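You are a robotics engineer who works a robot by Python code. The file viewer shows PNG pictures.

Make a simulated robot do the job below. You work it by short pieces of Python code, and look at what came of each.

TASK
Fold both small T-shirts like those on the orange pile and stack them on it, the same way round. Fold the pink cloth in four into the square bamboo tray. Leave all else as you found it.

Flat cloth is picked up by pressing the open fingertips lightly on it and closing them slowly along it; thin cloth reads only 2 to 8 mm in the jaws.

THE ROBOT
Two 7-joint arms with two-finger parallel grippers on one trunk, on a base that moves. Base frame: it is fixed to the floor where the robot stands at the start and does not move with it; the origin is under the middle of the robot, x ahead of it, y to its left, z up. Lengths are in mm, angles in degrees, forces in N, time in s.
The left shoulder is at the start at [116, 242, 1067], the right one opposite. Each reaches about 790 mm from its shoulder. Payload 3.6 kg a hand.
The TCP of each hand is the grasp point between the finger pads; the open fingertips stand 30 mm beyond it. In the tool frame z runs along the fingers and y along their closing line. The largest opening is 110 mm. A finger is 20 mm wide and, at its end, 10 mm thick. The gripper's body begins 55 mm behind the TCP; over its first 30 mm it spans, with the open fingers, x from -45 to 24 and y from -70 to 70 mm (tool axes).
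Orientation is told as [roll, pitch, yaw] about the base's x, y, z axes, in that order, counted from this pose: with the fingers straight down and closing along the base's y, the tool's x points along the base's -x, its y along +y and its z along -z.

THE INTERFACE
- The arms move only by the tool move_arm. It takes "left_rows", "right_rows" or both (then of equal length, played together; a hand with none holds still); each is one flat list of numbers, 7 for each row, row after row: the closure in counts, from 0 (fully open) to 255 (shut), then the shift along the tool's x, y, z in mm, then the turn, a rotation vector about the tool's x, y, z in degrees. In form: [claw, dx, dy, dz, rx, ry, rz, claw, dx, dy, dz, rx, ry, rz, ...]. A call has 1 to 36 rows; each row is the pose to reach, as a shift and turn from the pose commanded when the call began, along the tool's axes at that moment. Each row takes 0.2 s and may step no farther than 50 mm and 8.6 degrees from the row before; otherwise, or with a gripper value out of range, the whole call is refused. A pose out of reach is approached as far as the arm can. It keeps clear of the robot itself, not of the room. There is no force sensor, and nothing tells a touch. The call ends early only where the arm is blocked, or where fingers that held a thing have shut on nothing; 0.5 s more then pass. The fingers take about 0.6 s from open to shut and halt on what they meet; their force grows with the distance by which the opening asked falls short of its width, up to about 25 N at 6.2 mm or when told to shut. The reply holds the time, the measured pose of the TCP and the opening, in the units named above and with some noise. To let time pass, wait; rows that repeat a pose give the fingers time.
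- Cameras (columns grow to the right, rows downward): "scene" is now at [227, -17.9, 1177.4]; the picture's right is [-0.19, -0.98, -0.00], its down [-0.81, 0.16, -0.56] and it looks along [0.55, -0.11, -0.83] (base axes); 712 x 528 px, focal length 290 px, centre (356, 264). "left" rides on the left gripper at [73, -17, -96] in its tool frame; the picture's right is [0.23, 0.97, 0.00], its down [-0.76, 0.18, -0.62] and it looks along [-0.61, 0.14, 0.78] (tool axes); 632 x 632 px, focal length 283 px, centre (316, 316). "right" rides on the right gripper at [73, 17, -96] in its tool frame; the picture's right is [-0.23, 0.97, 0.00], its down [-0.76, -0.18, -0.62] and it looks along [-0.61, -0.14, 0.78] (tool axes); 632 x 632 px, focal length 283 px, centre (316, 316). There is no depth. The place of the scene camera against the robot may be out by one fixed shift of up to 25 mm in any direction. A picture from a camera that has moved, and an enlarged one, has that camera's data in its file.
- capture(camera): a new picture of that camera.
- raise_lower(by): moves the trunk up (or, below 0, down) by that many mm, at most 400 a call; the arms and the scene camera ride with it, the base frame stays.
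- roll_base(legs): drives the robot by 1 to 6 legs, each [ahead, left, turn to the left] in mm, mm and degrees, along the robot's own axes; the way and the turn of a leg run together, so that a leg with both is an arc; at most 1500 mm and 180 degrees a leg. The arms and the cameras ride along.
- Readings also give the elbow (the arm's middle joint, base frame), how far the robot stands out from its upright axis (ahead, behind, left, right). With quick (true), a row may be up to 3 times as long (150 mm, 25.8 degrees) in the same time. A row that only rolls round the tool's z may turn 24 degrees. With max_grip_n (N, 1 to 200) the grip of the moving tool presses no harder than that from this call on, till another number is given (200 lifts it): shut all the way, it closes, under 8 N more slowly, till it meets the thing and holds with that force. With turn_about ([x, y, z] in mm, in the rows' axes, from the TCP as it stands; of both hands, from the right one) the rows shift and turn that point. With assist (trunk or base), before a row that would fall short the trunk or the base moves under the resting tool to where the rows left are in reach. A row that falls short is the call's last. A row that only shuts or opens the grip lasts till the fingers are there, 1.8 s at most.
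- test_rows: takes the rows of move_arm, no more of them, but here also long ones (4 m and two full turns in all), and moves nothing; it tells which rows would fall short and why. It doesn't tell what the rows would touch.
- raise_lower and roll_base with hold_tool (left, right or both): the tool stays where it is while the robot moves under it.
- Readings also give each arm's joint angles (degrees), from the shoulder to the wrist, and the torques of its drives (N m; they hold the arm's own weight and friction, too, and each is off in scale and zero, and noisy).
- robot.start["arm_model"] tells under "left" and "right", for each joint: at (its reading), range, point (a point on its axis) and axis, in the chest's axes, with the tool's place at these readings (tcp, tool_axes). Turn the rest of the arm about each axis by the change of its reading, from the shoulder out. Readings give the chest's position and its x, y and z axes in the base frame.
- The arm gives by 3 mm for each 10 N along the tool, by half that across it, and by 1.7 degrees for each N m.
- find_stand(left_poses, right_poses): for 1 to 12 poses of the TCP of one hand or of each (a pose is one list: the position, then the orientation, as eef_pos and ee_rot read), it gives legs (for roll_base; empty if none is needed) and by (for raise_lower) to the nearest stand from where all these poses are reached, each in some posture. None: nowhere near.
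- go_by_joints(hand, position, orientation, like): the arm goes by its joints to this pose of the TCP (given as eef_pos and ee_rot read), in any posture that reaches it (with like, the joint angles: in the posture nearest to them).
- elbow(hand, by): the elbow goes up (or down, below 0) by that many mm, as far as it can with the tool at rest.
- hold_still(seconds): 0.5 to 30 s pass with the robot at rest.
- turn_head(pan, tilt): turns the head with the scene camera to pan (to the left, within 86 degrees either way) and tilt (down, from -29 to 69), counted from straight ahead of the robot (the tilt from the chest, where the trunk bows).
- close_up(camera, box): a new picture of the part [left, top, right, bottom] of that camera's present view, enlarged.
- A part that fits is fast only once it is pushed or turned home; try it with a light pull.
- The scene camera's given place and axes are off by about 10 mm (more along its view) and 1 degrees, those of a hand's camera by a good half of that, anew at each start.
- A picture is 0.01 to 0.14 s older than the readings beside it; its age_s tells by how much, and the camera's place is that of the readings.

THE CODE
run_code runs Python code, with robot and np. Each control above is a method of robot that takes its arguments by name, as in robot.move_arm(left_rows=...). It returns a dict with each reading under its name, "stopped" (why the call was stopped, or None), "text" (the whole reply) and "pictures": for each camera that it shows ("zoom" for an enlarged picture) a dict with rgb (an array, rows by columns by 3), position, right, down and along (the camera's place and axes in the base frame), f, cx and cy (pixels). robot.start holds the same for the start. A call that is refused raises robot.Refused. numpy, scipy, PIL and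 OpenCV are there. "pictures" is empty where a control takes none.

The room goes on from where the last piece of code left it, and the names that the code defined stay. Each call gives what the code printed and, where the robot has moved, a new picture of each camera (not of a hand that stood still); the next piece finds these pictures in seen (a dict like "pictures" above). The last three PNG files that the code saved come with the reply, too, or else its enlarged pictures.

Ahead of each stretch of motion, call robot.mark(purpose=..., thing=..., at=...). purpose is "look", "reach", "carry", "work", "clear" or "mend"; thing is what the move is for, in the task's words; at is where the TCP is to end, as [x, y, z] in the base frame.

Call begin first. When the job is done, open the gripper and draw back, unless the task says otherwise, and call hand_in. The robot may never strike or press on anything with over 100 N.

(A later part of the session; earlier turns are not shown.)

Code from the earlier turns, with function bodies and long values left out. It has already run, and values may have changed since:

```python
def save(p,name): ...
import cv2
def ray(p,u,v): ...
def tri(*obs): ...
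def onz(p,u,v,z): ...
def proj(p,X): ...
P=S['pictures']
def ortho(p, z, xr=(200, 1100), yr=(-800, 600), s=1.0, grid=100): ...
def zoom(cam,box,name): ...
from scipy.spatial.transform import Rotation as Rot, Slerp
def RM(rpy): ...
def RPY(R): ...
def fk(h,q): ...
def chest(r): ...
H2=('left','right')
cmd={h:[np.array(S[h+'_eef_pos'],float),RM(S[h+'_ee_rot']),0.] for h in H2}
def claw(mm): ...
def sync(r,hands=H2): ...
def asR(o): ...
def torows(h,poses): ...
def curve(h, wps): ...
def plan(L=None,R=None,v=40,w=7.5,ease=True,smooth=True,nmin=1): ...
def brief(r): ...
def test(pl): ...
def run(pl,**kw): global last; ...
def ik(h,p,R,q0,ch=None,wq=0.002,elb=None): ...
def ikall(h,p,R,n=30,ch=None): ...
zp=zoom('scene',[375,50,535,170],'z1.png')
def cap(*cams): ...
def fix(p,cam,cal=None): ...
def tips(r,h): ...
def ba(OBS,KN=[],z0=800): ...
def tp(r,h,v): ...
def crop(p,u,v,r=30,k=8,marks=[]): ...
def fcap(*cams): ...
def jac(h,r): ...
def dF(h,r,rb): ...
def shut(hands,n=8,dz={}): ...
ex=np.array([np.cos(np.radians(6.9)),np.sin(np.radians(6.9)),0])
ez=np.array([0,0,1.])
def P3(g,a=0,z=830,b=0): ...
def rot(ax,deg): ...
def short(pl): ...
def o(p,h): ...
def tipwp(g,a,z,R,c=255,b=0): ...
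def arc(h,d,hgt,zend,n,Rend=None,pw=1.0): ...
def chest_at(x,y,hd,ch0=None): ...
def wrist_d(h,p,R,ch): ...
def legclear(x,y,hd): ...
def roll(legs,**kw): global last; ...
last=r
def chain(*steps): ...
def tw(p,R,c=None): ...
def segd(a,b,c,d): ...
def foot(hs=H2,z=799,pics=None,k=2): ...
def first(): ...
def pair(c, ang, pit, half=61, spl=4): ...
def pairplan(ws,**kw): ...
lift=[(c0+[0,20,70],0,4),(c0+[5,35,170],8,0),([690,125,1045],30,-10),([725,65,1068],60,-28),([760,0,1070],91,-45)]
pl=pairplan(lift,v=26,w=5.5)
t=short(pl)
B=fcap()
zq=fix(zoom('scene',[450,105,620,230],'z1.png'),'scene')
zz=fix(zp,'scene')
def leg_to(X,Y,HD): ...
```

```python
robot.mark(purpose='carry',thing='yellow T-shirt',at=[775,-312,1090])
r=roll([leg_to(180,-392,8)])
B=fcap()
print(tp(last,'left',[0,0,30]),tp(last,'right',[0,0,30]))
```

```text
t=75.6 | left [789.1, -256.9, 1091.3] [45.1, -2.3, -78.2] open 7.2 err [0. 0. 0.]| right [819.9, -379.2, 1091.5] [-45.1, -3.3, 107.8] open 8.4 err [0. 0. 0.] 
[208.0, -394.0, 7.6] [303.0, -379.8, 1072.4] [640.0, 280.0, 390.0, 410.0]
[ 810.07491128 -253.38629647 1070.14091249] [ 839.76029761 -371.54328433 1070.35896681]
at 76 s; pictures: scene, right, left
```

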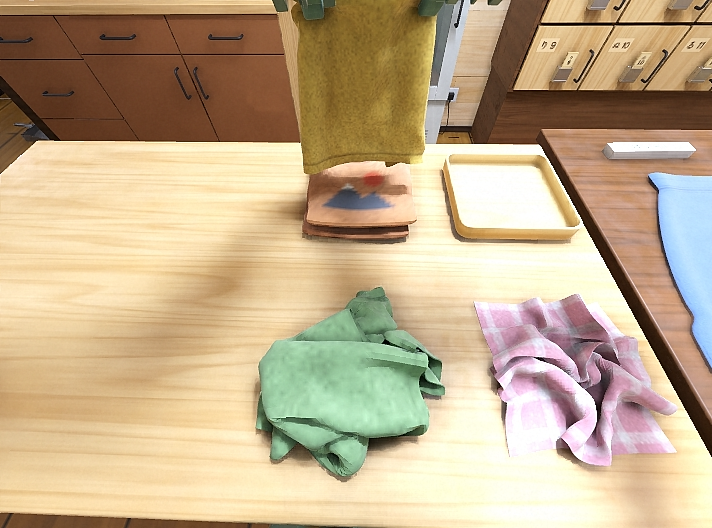

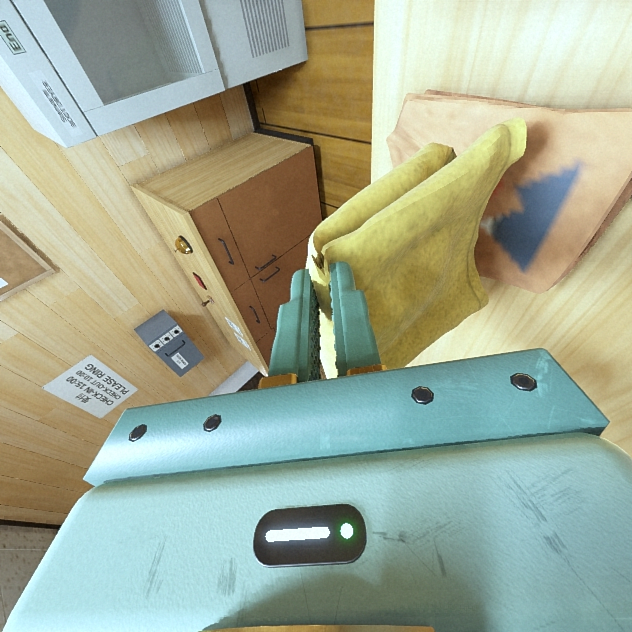

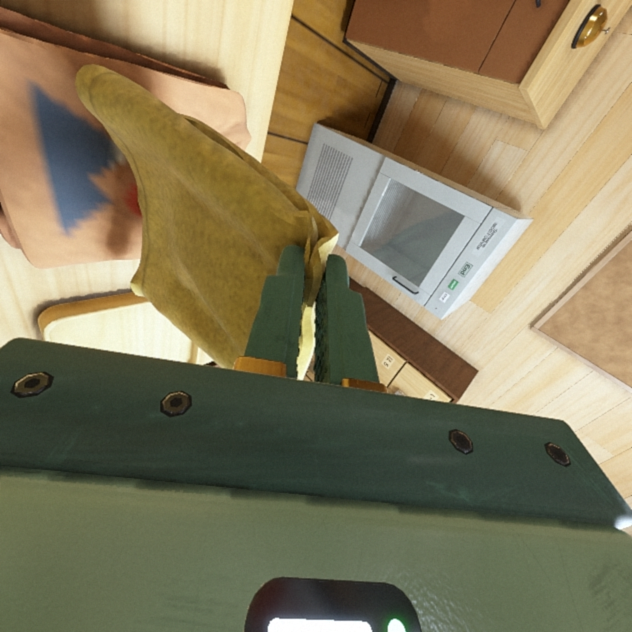

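```python
B=fcap()
print(last['robot x, y, heading'],tp(last,'left',[0,0,30]).round(),tp(last,'right',[0,0,30]).round())
print('pile near corners',onz(B['scene'],307,222,832).round(),onz(B['scene'],416,222,832).round())
print('hem',tri((B['scene'],305,172),(B['left'],82,73),(B['right'],488,303)),tri((B['scene'],423,162),(B['left'],132,285),(B['right'],527,120)))
save(np.hstack([ortho(B[c],831,xr=(680,1000),yr=(-460,-150),s=1.4,grid=50) for c in('scene','left','right')]),'o.png')
pu=np.array([np.cos(np.radians(8.3)),np.sin(np.radians(8.3)),0]);pv=np.array([-pu[1],pu[0],0]);P0=np.array([743,-316,0.])
def pp(u,z,v=0): return P0+u*pu+v*pv+z*ez
lay=[(pp(190,1062),92.5,-55),(pp(218,1030),92.5,-60),(pp(180,1008),92.5,-60),(pp(130,965),92.5,-57),(pp(75,912),92.5,-53),(pp(35,868),92.5,-50),(pp(14,849),92.5,-48)]
pl=pairplan(lay,v=20,w=5);print(short(pl),len(pl['left']))
```

```text
[208.0, -394.0, 7.6] [ 810. -253. 1070.] [ 840. -372. 1070.]
pile near corners [ 721. -230.  832.] [ 745. -398.  832.]
hem (array([ 769.8, -228. ,  883.4]), [6.2, 1.3, 5.7]) (array([ 816.1, -395.6,  881.4]), [6.0, 7.3, 2.6])
every row is in reach 23
at 77 s; pictures: scene, o.png
```

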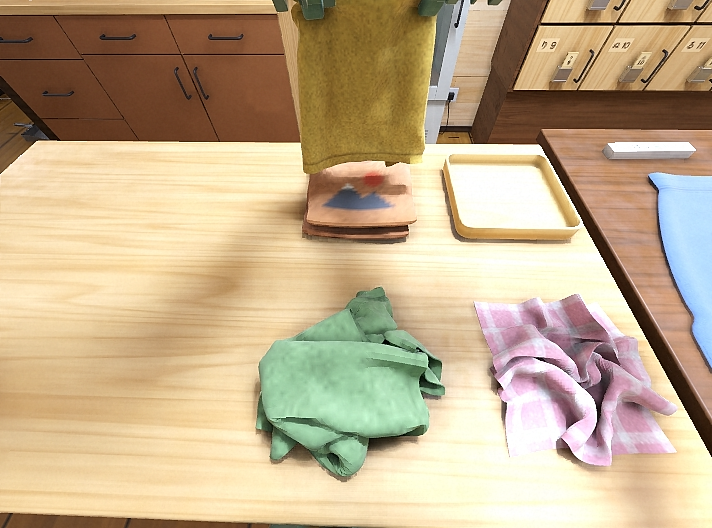

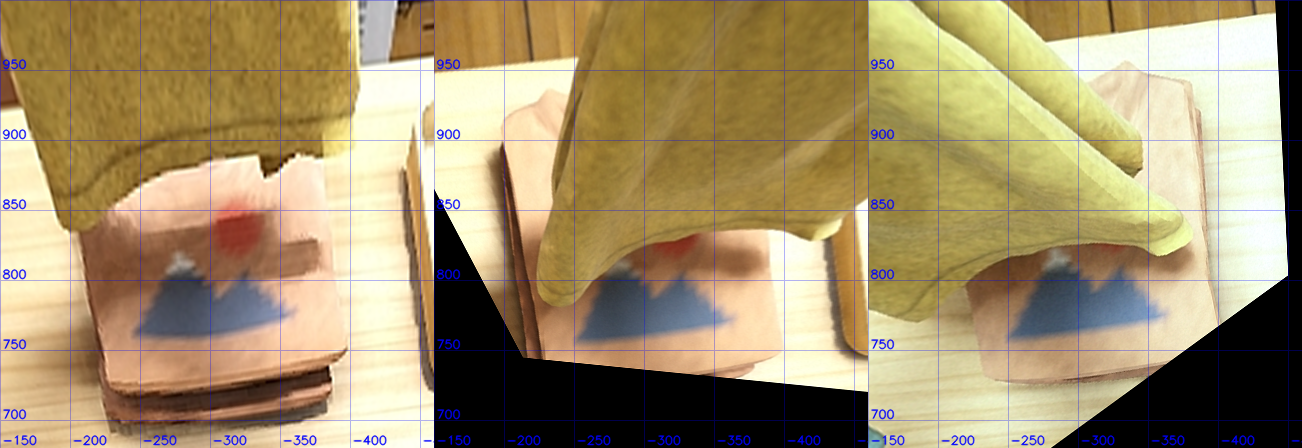

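```python
P0=np.array([738,-315,0.])
robot.mark(purpose='carry',thing='yellow T-shirt',at=pp(14,870).round().tolist())
pl=pairplan([(pp(185,1062,-3),93,-55),(pp(216,1028,-3),92.5,-60)],v=24,w=5);t=short(pl);print(t)
if 'every row' in t:
    r=run(pl);zoom('scene',[270,70,450,250],'z1.png')
```

```text
every row is in reach
t=78.8 | left [916.9, -228.3, 1043.1] [60.0, -1.2, -84.3] open 7.2 err [-0.6  0.3  0.1]| right [935.9, -353.6, 1042.6] [-60.1, -2.2, 102.8] open 8.4 err [ 0.2 -0.1 -0.3]
at 79 s; pictures: scene, right, left, z1.png
```

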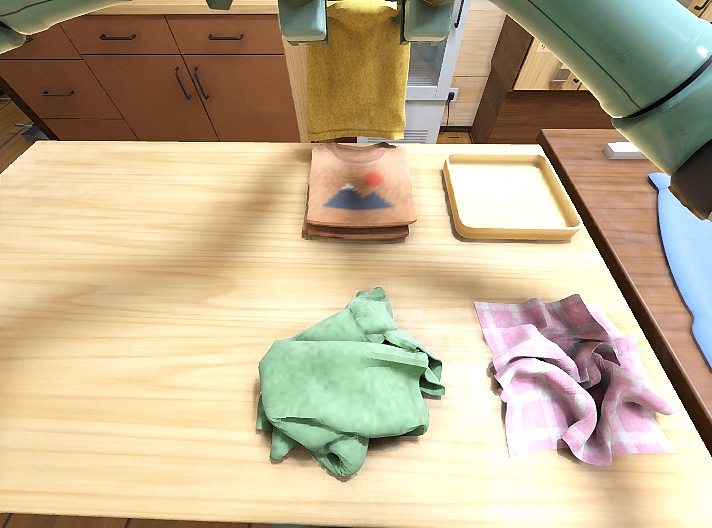

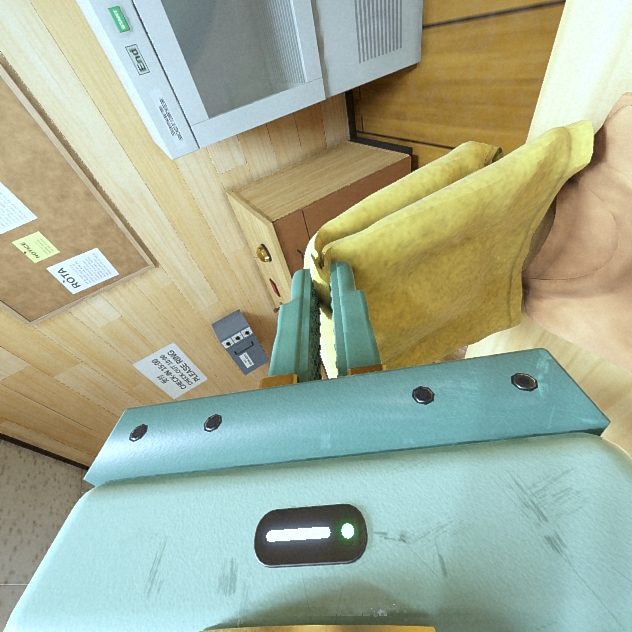

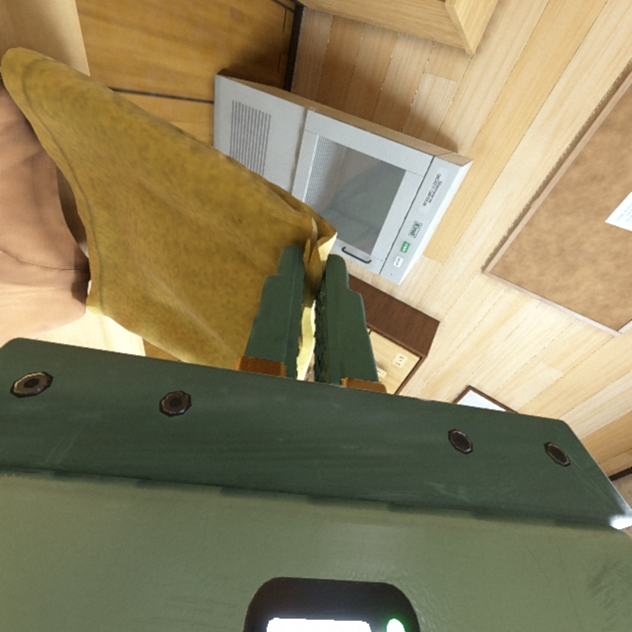

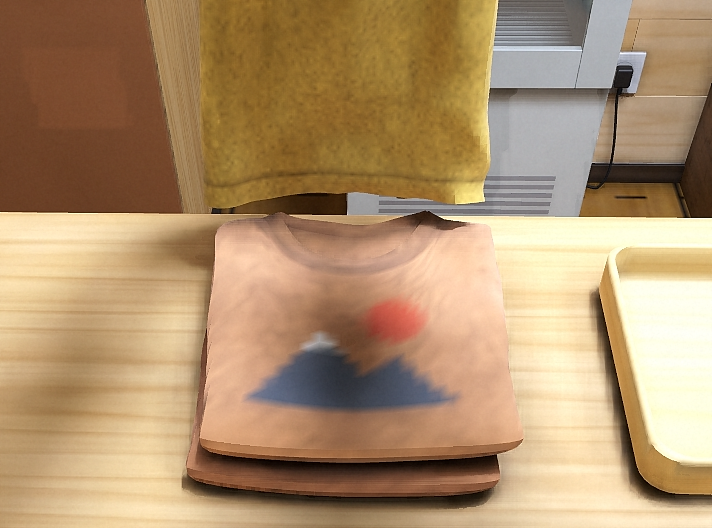

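```python
lay=[(pp(203,1009,-6),92.5,-60),(pp(172,996,-6),92.5,-59),(pp(124,960,-6),92.5,-56),(pp(72,911,-5),92.5,-53),(pp(35,871,-5),92.5,-50),(pp(16,852,-4),92.5,-48)]
pl=pairplan(lay,v=18,w=5);t=short(pl);print(t)
if 'every row' in t:
    r=run(pl);zoom('scene',[260,110,460,260],'z1.png')
```

```text
every row is in reach
t=83.7 | left [723.0, -257.6, 872.2] [48.3, -1.9, -83.9] open 7.2 err [-0.3  0.3  0.2]| right [742.1, -382.7, 872.3] [-48.4, -3.3, 101.8] open 8.4 err [0.5 0.1 0.3]
at 84 s; pictures: scene, right, left, z1.png
```

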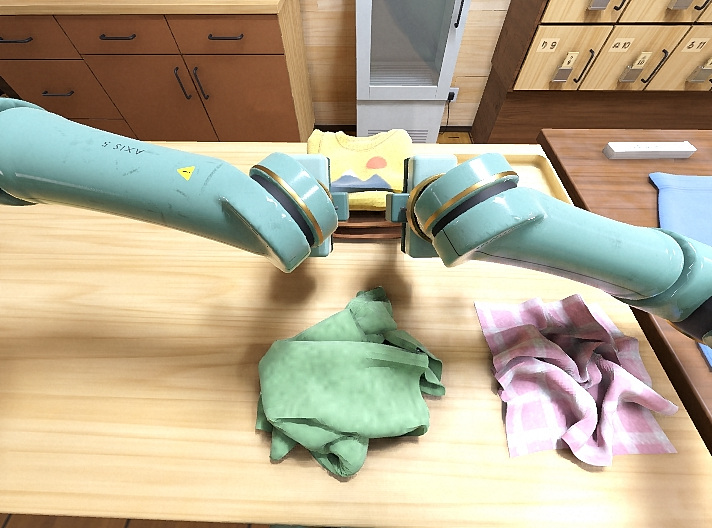

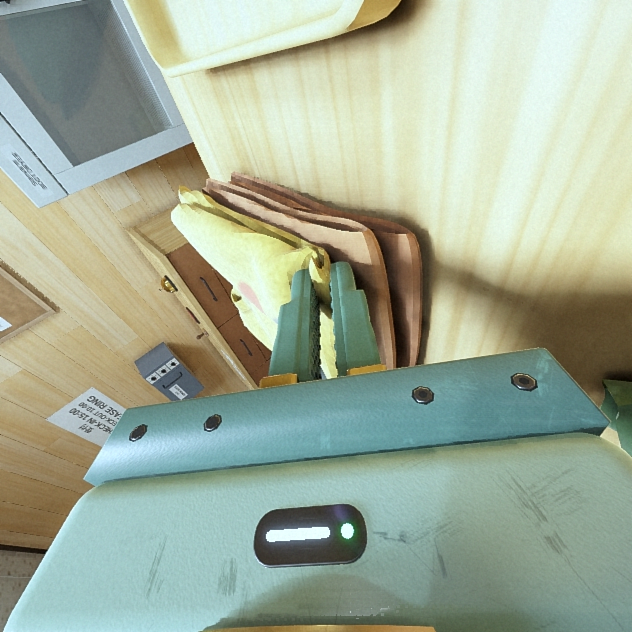

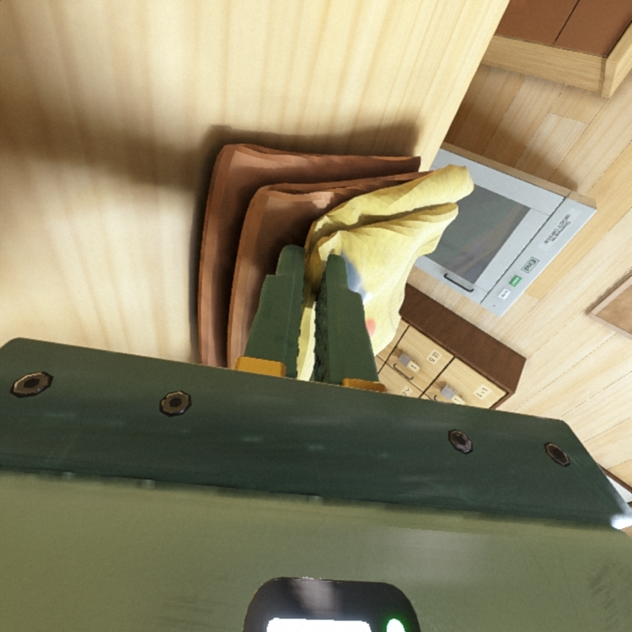

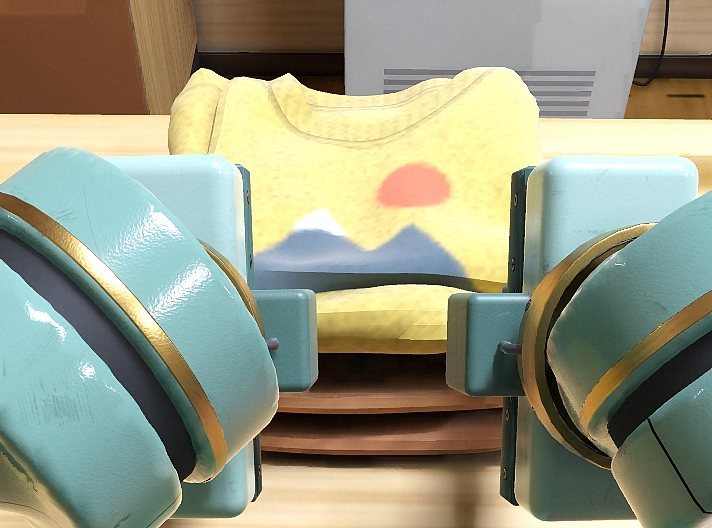

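```python
W=pair(pp(9,850,-5),92.5,-55)
pl={}
for h,(p,R,c) in zip(H2,W):
    up=R[:,1]*np.sign(R[2,1]);pc,Rc,_=cmd[h]
    pl[h]=[((p+pc)/2,Slerp([0,1],Rot.from_matrix([Rc,R]))(.5).as_matrix(),255),(p,R,255),(p+3*up,R,claw(18)),(p+7*up-4*pu,R,claw(30)),(p+7*up-14*pu+2*ez,R,claw(32)),(p+7*up-30*pu+8*ez,R,claw(32)),(p+7*up-52*pu+28*ez,R,claw(32)),(p+7*up-75*pu+62*ez,R,claw(32))]
t=short(pl);print(t)
robot.mark(purpose='clear',thing='yellow T-shirt',at=pl['left'][-1][0].round().tolist())
if 'every row' in t:
    r=run(pl)
```

```text
every row is in reach
t=87.1 | left [652.3, -268.7, 923.7] [54.9, -1.8, -84.1] open 30.4 err [  8.2   1.8 -11.2]| right [674.2, -395.4, 925.6] [-55.5, -2.9, 102.5] open 31.5 err [11.9 -0.  -9.3] | STOP: stopped in row 8 (right hand): the arm was blocked; the commanded pose is now the measured one
clock: 87.1
left_eef_pos: [652.3, -268.7, 923.7]
left_ee_rot: [54.9, -1.8, -84.1]
left_opening: 30.4
left_joint angles: [109.6, 22.4, -101.6, 141.5, 84.3, -133.7, 75.0]
left_joint torques: [10.97, 0.16, 6.25, 0.06, -0.75, -0.72, -0.04]
left_elbow: [575.0, -7.0, 1082.2]
right_eef_pos: [674.2, -395.4, 925.6]
right_ee_rot: [-55.5, -2.9, 102.5]
right_opening: 31.5
right_joint angles: [64.1, 19.6, -63.5, 142.2, 73.4, -157.2, 45.4]
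right_joint torques: [10.44, -0.17, 4.35, 2.5, -0.68, -0.31, -0.08]
right_elbow: [596.2, -665.9, 875.8]
left joints allow a turn about the tool's z of: [250.0, -100.0]
right joints allow a turn about the tool's z of: [160.0, -240.0]
trunk travel left (down, up): [-185.0, 578.0]
robot x, y, heading: [208.1, -393.9, 7.6]
stands out: [500.0, 280.0, 400.0, 400.0]
chest position: [303.4, -379.6, 1071.9]
chest axes: [[0.9549, 0.1245, -0.2697], [-0.1293, 0.9916, 0.0001], [0.2675, 0.0348, 0.9629]]
head pan, tilt: [-0.1, 55.1]
stopped in row 8 (right hand): the arm was blocked; the commanded pose is now the measured one
at 87 s; pictures: scene, right, left
```

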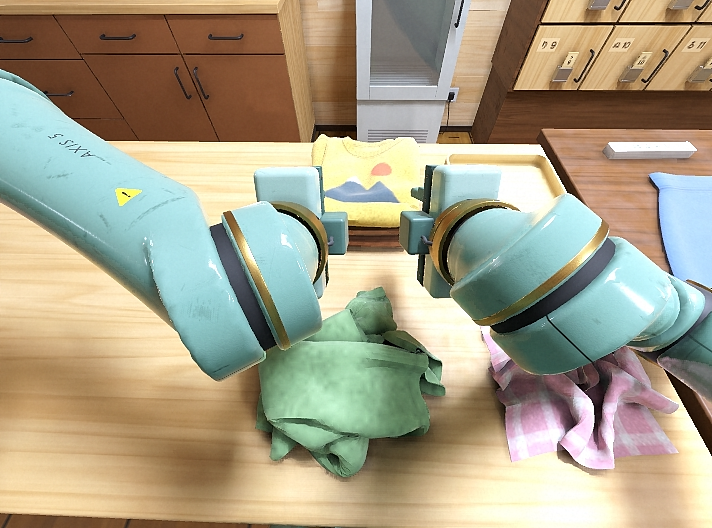

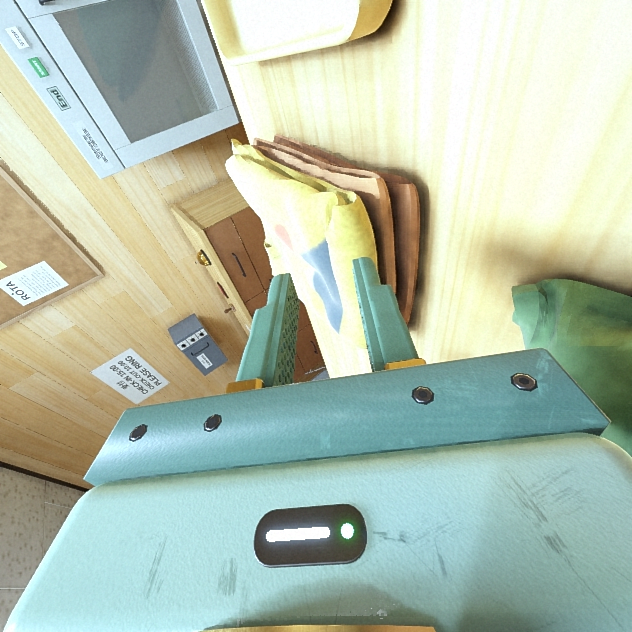

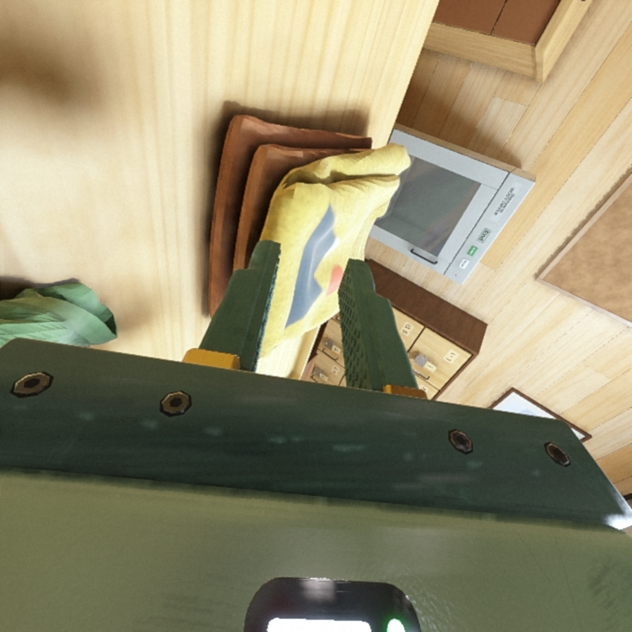

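```python
robot.mark(purpose='mend',thing='right elbow, down at the table',at=[674,-395,926])
r=robot.elbow(hand='right',by=200);last=r;sync(r);brief(r)
print(r['right_elbow'],r['right_joint angles'],r['left_elbow'])
z=zoom('scene',[240,270,460,490],'z1.png')
```

```text
t=88.8 | left [652.2, -269.2, 923.6] [54.9, -1.8, -84.1] open 30.4 err [0. 0. 0.]| right [674.0, -396.8, 926.0] [-55.8, -3.2, 102.4] open 31.5 err [0. 0. 0.] 
[657.9, -687.0, 1080.2] [109.6, 25.5, -101.6, 142.4, 76.4, -126.2, 67.2] [575.0, -7.0, 1082.2]
at 89 s; pictures: scene, z1.png
```

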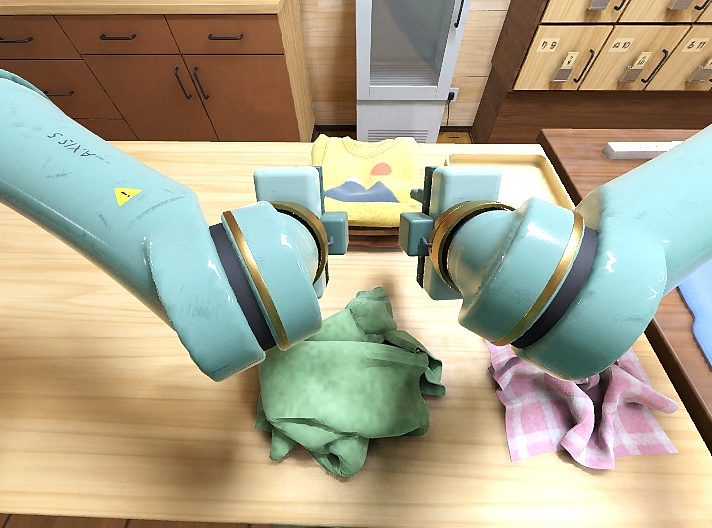

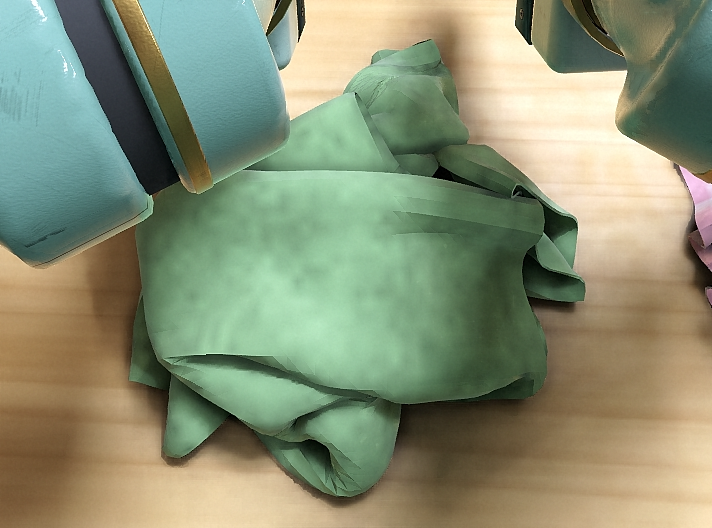

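```python
_brief=brief
def brief(r):
    _brief(r);print('   elbows',r['left_elbow'],r['right_elbow'])
robot.mark(purpose='reach',thing='green T-shirt',at=[560,-470,990])
pl=plan(L=[([640,-215,965],rot(pv,-25)@RM([0,0,-82]),claw(60)),([570,-170,990],RM([0,0,-82]),claw(80))],R=[([660,-440,965],rot(pv,-25)@RM([0,0,98]),claw(60)),([590,-480,990],RM([0,0,98]),claw(80))],v=35,w=6)
t=short(pl);print(t)
if 'every row' in t:
    r=run(pl);B=fcap();zg=fix(zoom('scene',[225,275,485,485],'z1.png'),'scene');zoom('scene',[280,115,450,250],'z2.png')
```

```text
every row is in reach
t=91.8 | left [569.9, -169.6, 990.1] [0.3, -0.1, -82.2] open 80.2 err [-0.1  0.4  0.1]| right [590.4, -479.0, 990.9] [0.4, 0.2, 98.3] open 80.6 err [0.4 1.  0.9] 
   elbows [478.0, 103.2, 1140.3] [610.9, -766.0, 1162.9]
at 92 s; pictures: scene, right, left, z1.png, z2.png
```

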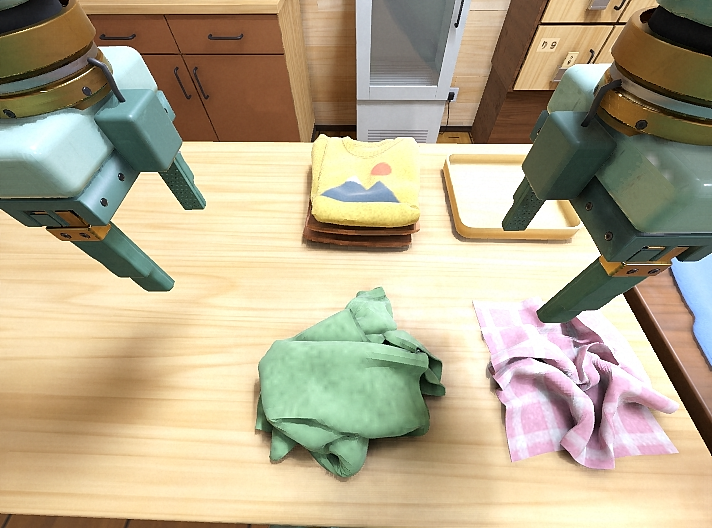

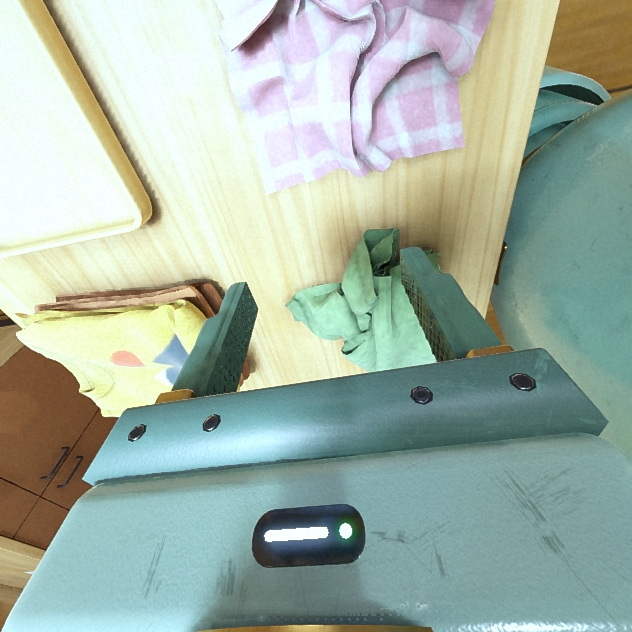

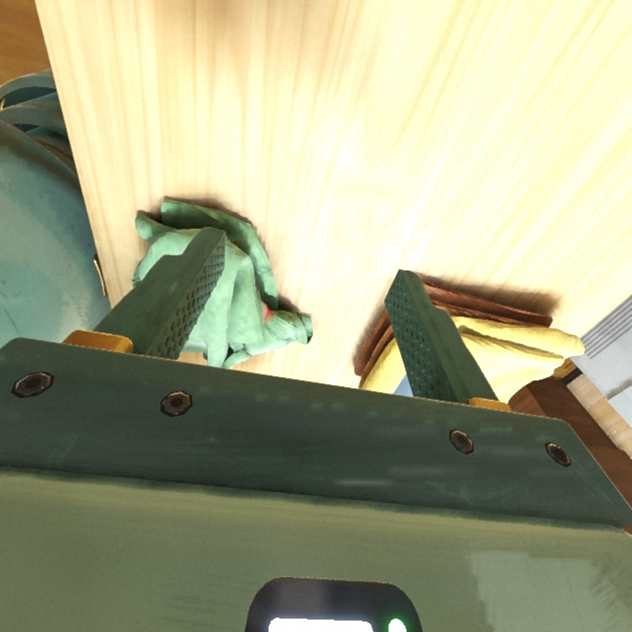

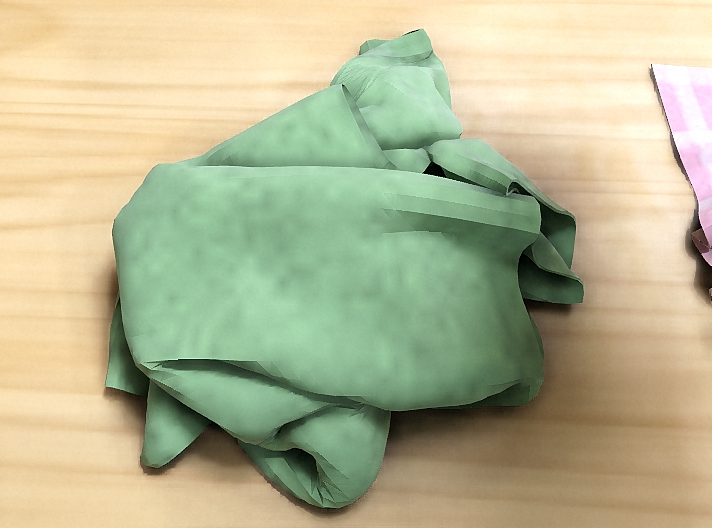

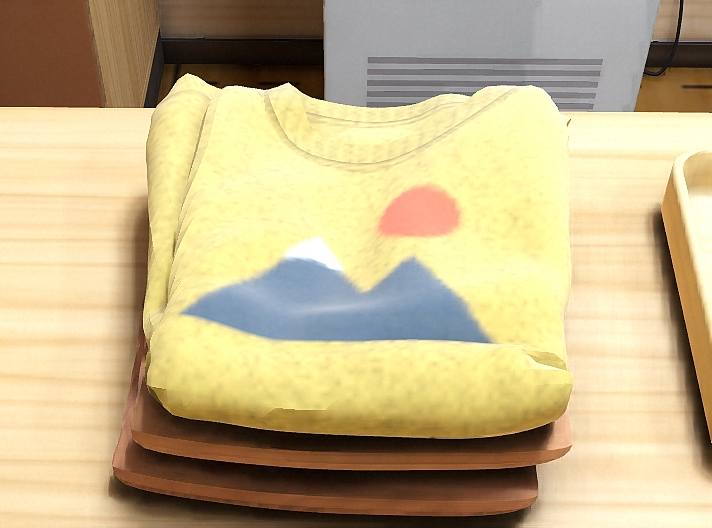

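```python
print('low near corners now',onz(B['scene'],305,238,812).round(),onz(B['scene'],411,244,812).round(),'before',onz(B['scene'],303,233,812).round(),onz(B['scene'],409,236,812).round())
zr=fix(zoom('right',[275,205,455,385],'z1.png'),'right');zl=fix(zoom('left',[125,185,325,385],'z2.png'),'left');zoom('scene',[330,280,460,380],'z3.png')
```

```text
low near corners now [ 704. -228.  812.] [ 716. -394.  812.] before [ 714. -222.  812.] [ 732. -390.  812.]
at 92 s; pictures: z1.png, z2.png, z3.png
```

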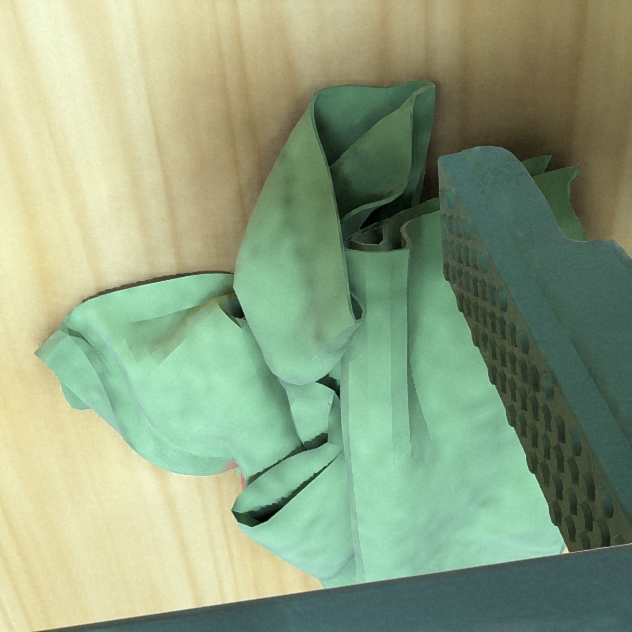

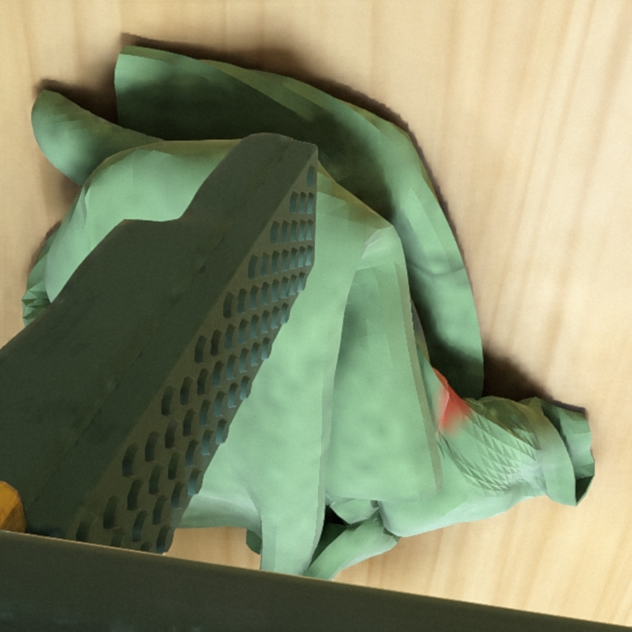

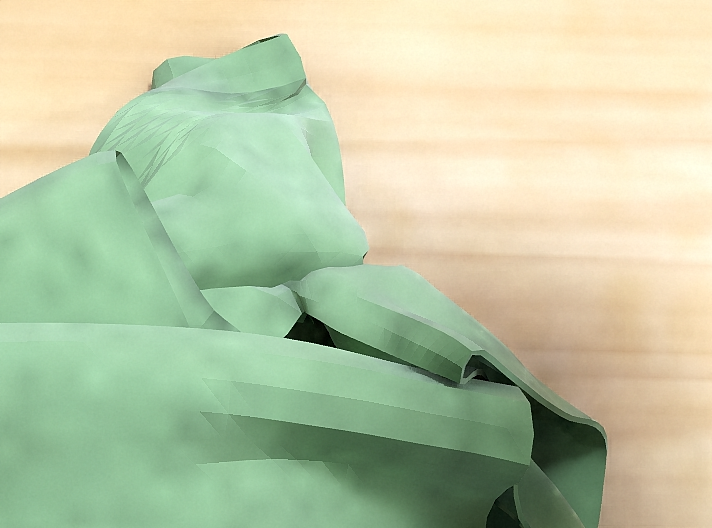

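```python
print('A',tri((zg,344,85),(zr,233,514),(zl,443,497)),tri((zg,344,85),(zr,233,514)))
print('B',tri((zg,540,398),(zr,577,168)),tri((zg,530,380),(zr,577,168)),tri((zg,535,403),(zr,550,156)))
print('cuff',tri((zg,583,302),(zr,436,84)),tri((zg,574,215),(zr,316,92)))
print('collar tip',tri((zg,424,30),(zr,36,354),(zl,578,505)))
print('pleat',tri((zg,540,232),(zr,408,250)),tri((zg,538,200),(zr,348,250)))
print('left corner',tri((zg,106,387),(zl,120,52)),tri((zg,150,467),(zl,38,95)))
zoom('scene',[375,350,475,450],'z1.png');zoom('right',[360,215,460,315],'z2.png')
r0z=fix(P['right'],'right')
save(cv2.resize(P['right']['rgb'][200:370,350:540],None,fx=4,fy=4,interpolation=cv2.INTER_CUBIC),'z3.png')
```

```text
A (array([ 573.3, -322.9,  862.3]), [1.8, 2.4, 0.7]) (array([ 573.9, -322.4,  861.3]), [2.0, 2.0])
B (array([ 466.2, -419.3,  821.9]), [4.1, 4.1]) (array([ 469.3, -417.3,  822. ]), [0.5, 0.5]) (array([ 467.3, -418.4,  808.9]), [6.7, 6.7])
cuff (array([ 507.7, -441.7,  808.1]), [2.9, 2.9]) (array([ 544.7, -440. ,  807.2]), [0.1, 0.1])
collar tip (array([ 634.8, -356.9,  813.1]), [1.3, 4.6, 3.4])
pleat (array([ 523.2, -413.7,  853. ]), [2.4, 2.4]) (array([ 538.4, -413.1,  849.2]), [3.1, 3.1])
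left corner (array([ 441.1, -237.7,  803.3]), [0.8, 0.8]) (array([ 415.4, -264.1,  797.3]), [0.4, 0.4])
at 92 s; pictures: z1.png, z2.png, z3.png
```

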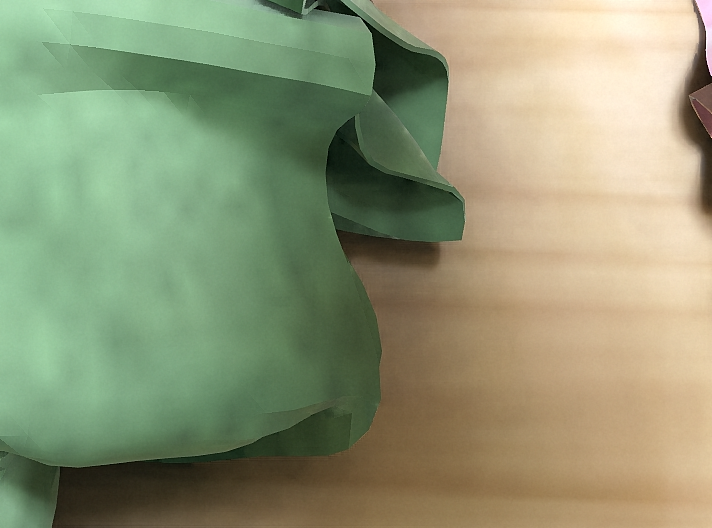

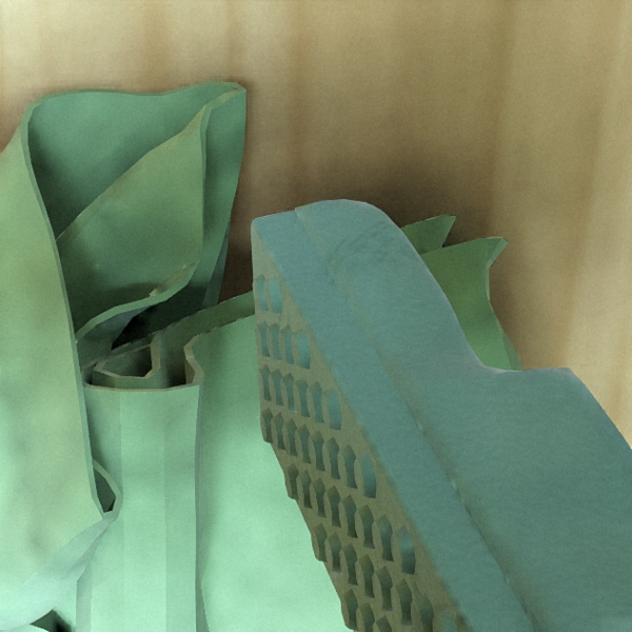

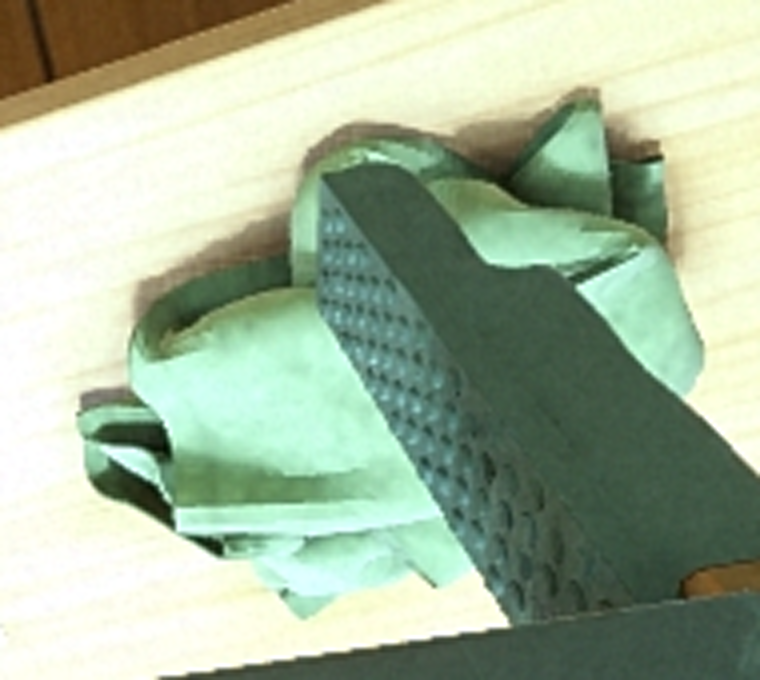

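```python
def leg_to(X,Y,HD):
    x,y,hd=last['robot x, y, heading'];t=np.radians(HD-hd)
    d=rot(ez,-hd-(HD-hd)/2)@np.array([X-x,Y-y,0])
    if abs(t)>1e-3: d=d*(t/2)/np.sin(t/2)
    return [float(round(d[0])),float(round(d[1])),float(round(HD-hd,1))]
for nm,u,v in(('seam',270,122),('seam2',205,157),('hem',365,125),('hem2',385,163),('panel edge',330,167)): print(nm,onz(zg,u,v,860).round())
print('sun',tri((zl,452,405),(zr,232,468)))
print('seam pt',tri((zl,400,235),(zg,160,166)))
robot.mark(purpose='reach',thing='green T-shirt',at=[462,-408,830])
r=roll([leg_to(75,-340,7.6)])
B=fcap();zg2=fix(zoom('scene',[290,200,490,350],'z1.png'),'scene');zr2=fix(zoom('right',[190,130,430,370],'z2.png'),'right')
```

```text
seam [ 550. -293.  860.]
seam2 [ 530. -269.  860.]
hem [ 555. -336.  860.]
hem2 [ 539. -347.  860.]
panel edge [ 533. -323.  860.]
sun (array([ 570.6, -310.9,  829.2]), [2.9, 2.9])
seam pt (array([ 532.6, -244.4,  839.4]), [3.7, 3.7])
t=93.5 | left [435.0, -116.5, 990.2] [0.4, -0.1, -82.1] open 80.2 err [0. 0. 0.]| right [456.1, -425.4, 991.6] [0.3, 0.3, 98.3] open 80.6 err [0. 0. 0.] 
   elbows [343.9, 156.2, 1140.0] [477.0, -713.1, 1162.8]
[68.5, -339.4, 7.6] [168.6, -326.7, 1071.6] [450.0, 280.0, 520.0, 490.0]
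at 93 s; pictures: scene, right, left, z1.png, z2.png
```

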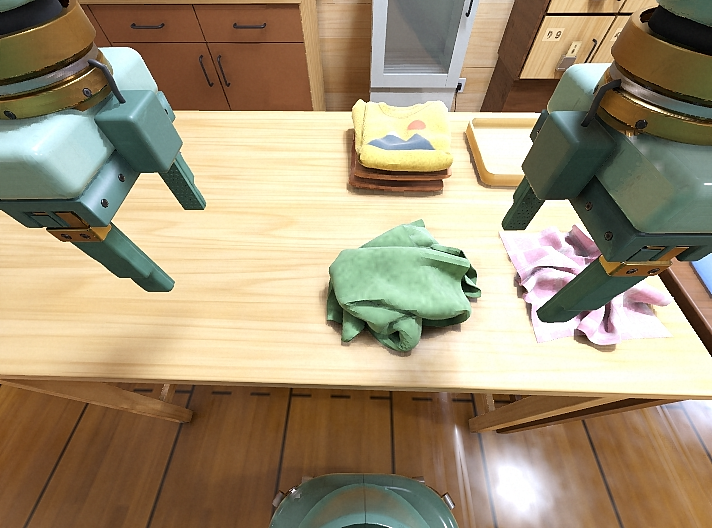

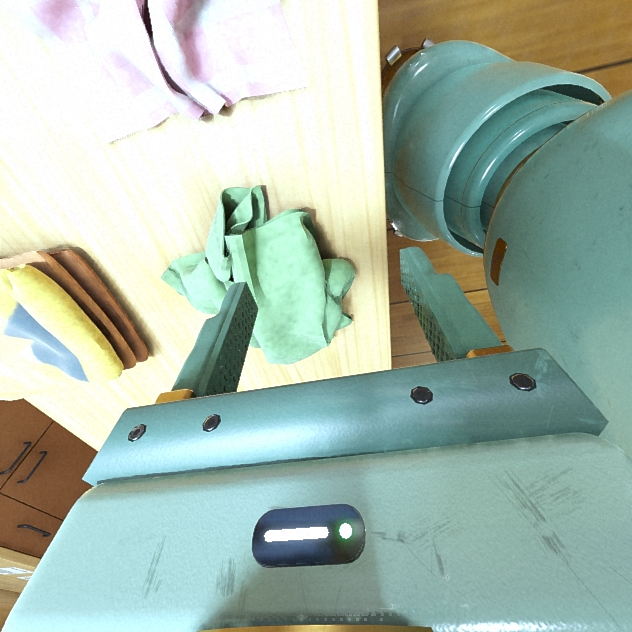

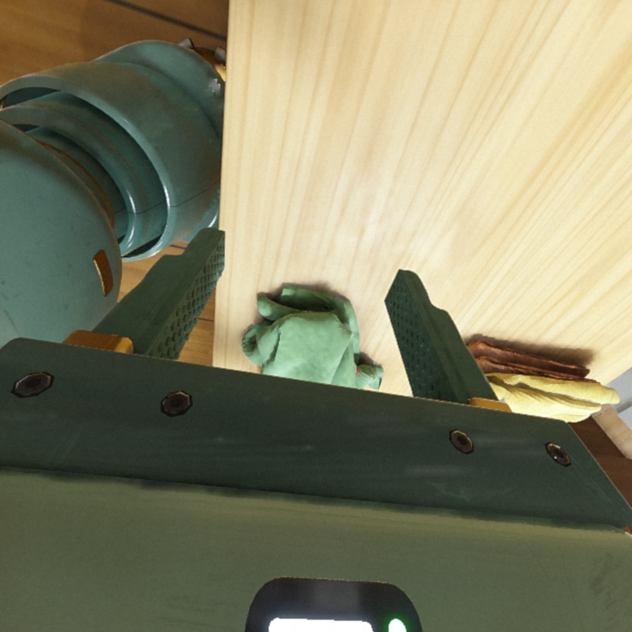

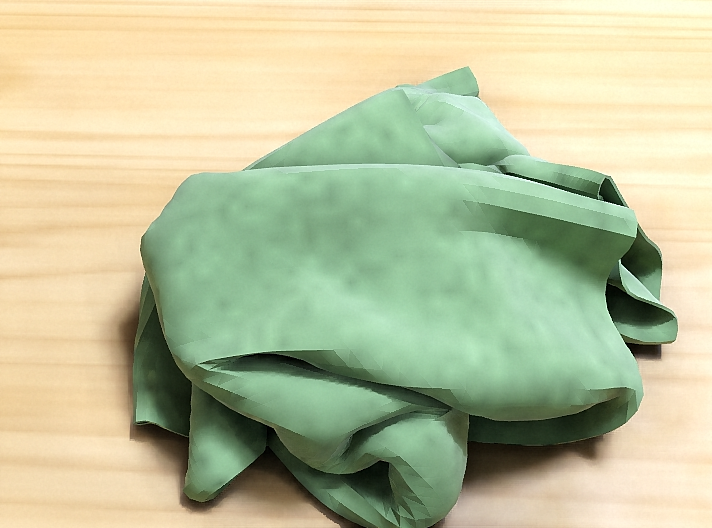

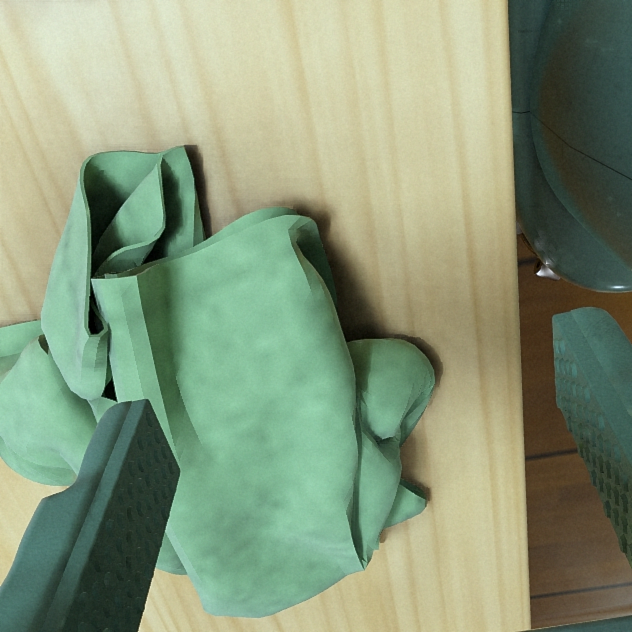

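```python
print('B',tri((zg2,636,390),(zr2,295,215)),tri((zg,535,385),(zr2,295,215)),'seam',tri((zg2,470,417),(zr2,348,345)),'A',tri((zg2,399,88),(zg,344,85)))
RA=RM([0,0,172]);RB=rot([np.cos(.2),np.sin(.2),0],35)@RM([0,0,90+11.5])
tA=np.array([554,-318,843.]);tB=np.array([466,-402,804.])
al,parts=chain(lambda:plan(L=[tw([520,-250,935],RM([0,0,205]),claw(72)),tw(tA+50*ez,RA,claw(72))],R=[tw([472,-450,900],rot(ex,25)@RM([0,0,100]),claw(60)),tw(tB-55*RB[:,2],RB,claw(60))],v=35),
  lambda:plan(L=[tw(tA,RA)],R=[tw(tB,RB)],v=18))
t=short(al);print(t)
if 'every row' in t:
    r=run(parts[0]);B=fcap()
    zl3=fix(zoom('left',[200,130,440,370],'z1.png'),'left');zr3=fix(zoom('right',[200,130,440,370],'z2.png'),'right')
```

```text
B (array([ 472.3, -418.1,  827.5]), [0.2, 0.2]) (array([ 469.5, -418.5,  827.6]), [2.7, 2.7]) seam (array([ 457.3, -360.8,  817.4]), [0.5, 0.5]) A (array([ 570.7, -322.6,  865.2]), [1.2, 1.2])
every row is in reach
t=97.2 | left [554.2, -318.8, 922.5] [-0.2, -0.3, 171.9] open 74.1 err [ 0.2 -0.8 -0.5]| right [476.8, -449.8, 873.0] [0.2, -35.2, 101.4] open 59.7 err [ 1.1 -0.  -0.6] 
   elbows [465.9, -58.0, 1027.0] [388.2, -825.1, 1023.9]
at 97 s; pictures: scene, right, left, z1.png, z2.png
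```

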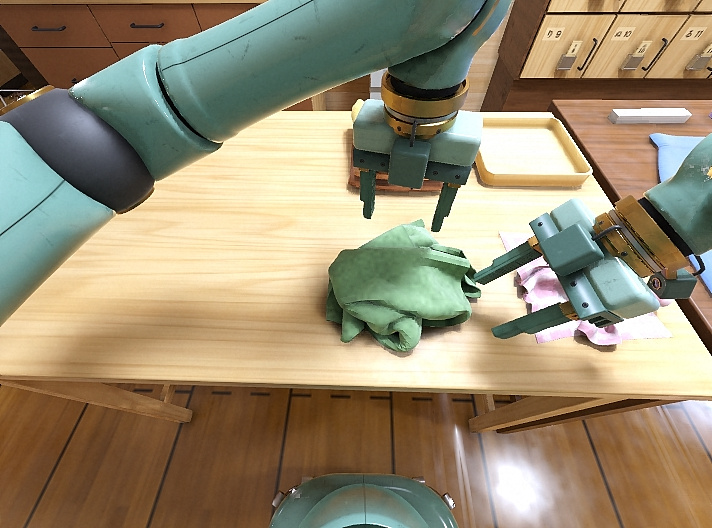

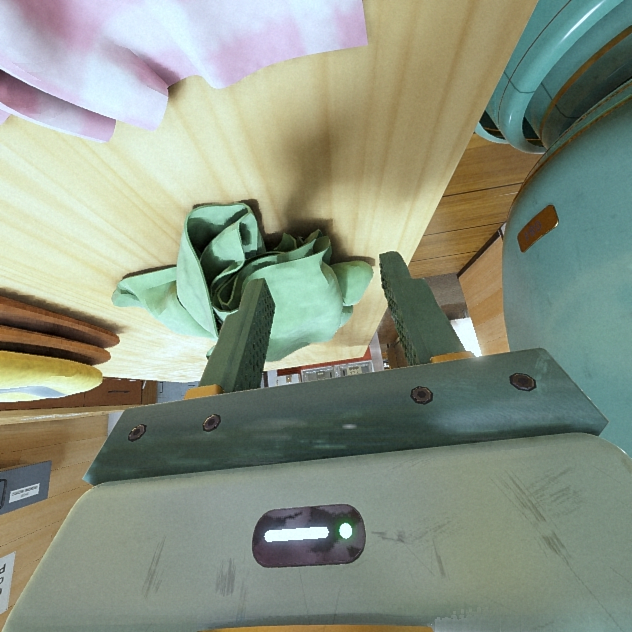

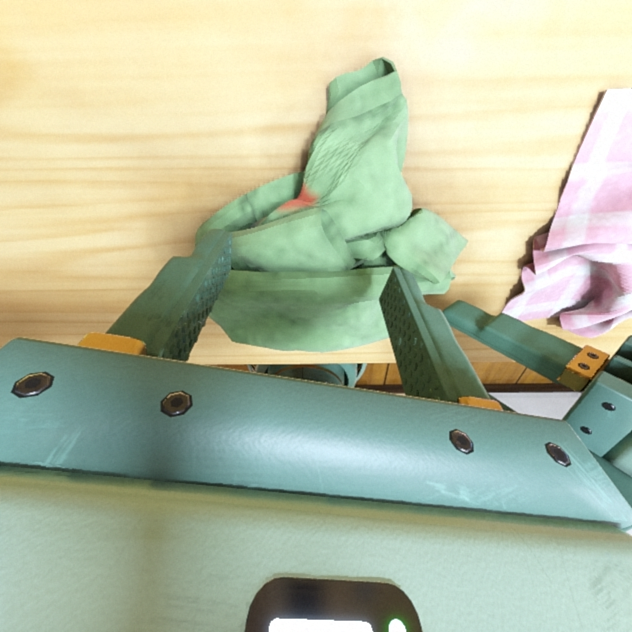

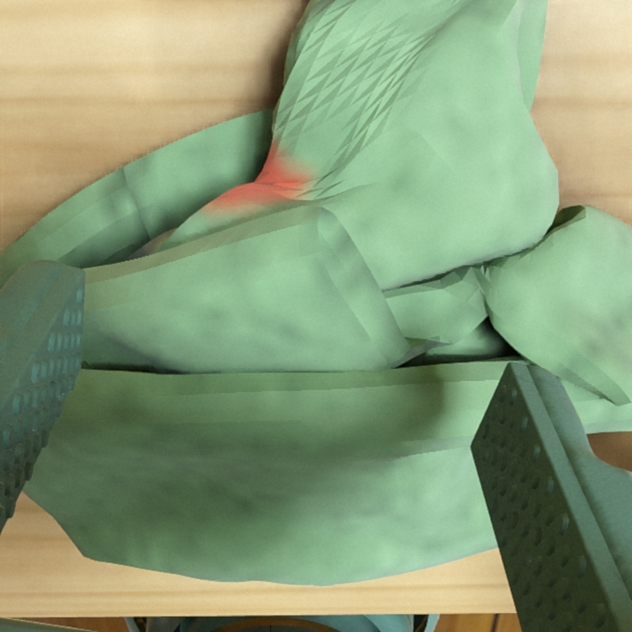

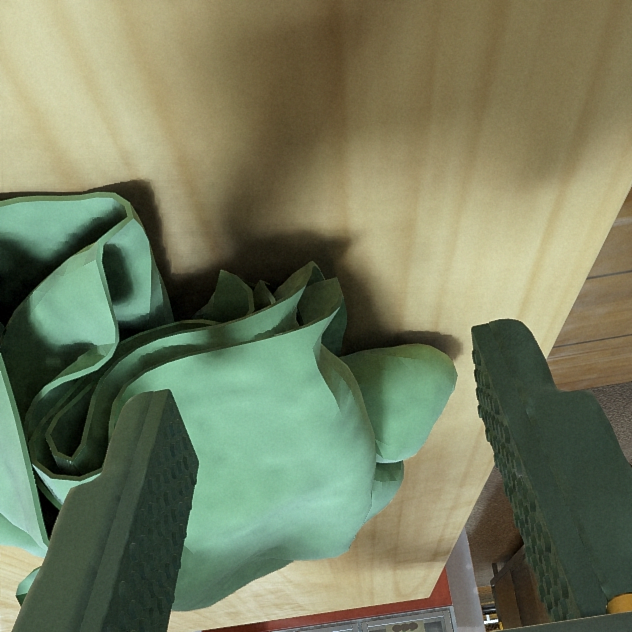

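```python
zr4=fix(zoom('right',[245,195,355,305],'z1.png'),'right')
print(tri((zl3,322,207),(zg,344,85)),tri((zl3,322,207),(zg2,399,88)))
for nm,u,v in(('tuck',222,271),('inner',313,262),('outer',337,279)):
    print(nm,[onz(zr3,u,v,z).round().tolist() for z in(802,815,828)])
```

```text
(array([ 572.4, -324. ,  860.5]), [0.8, 0.8]) (array([ 573.4, -323.2,  863. ]), [1.5, 1.5])
tuck [[491.0, -411.0, 802.0], [491.0, -431.0, 815.0], [490.0, -451.0, 828.0]]
inner [[469.0, -411.0, 802.0], [471.0, -431.0, 815.0], [473.0, -451.0, 828.0]]
outer [[462.0, -402.0, 802.0], [465.0, -423.0, 815.0], [468.0, -444.0, 828.0]]
at 97 s; pictures: z1.png
```

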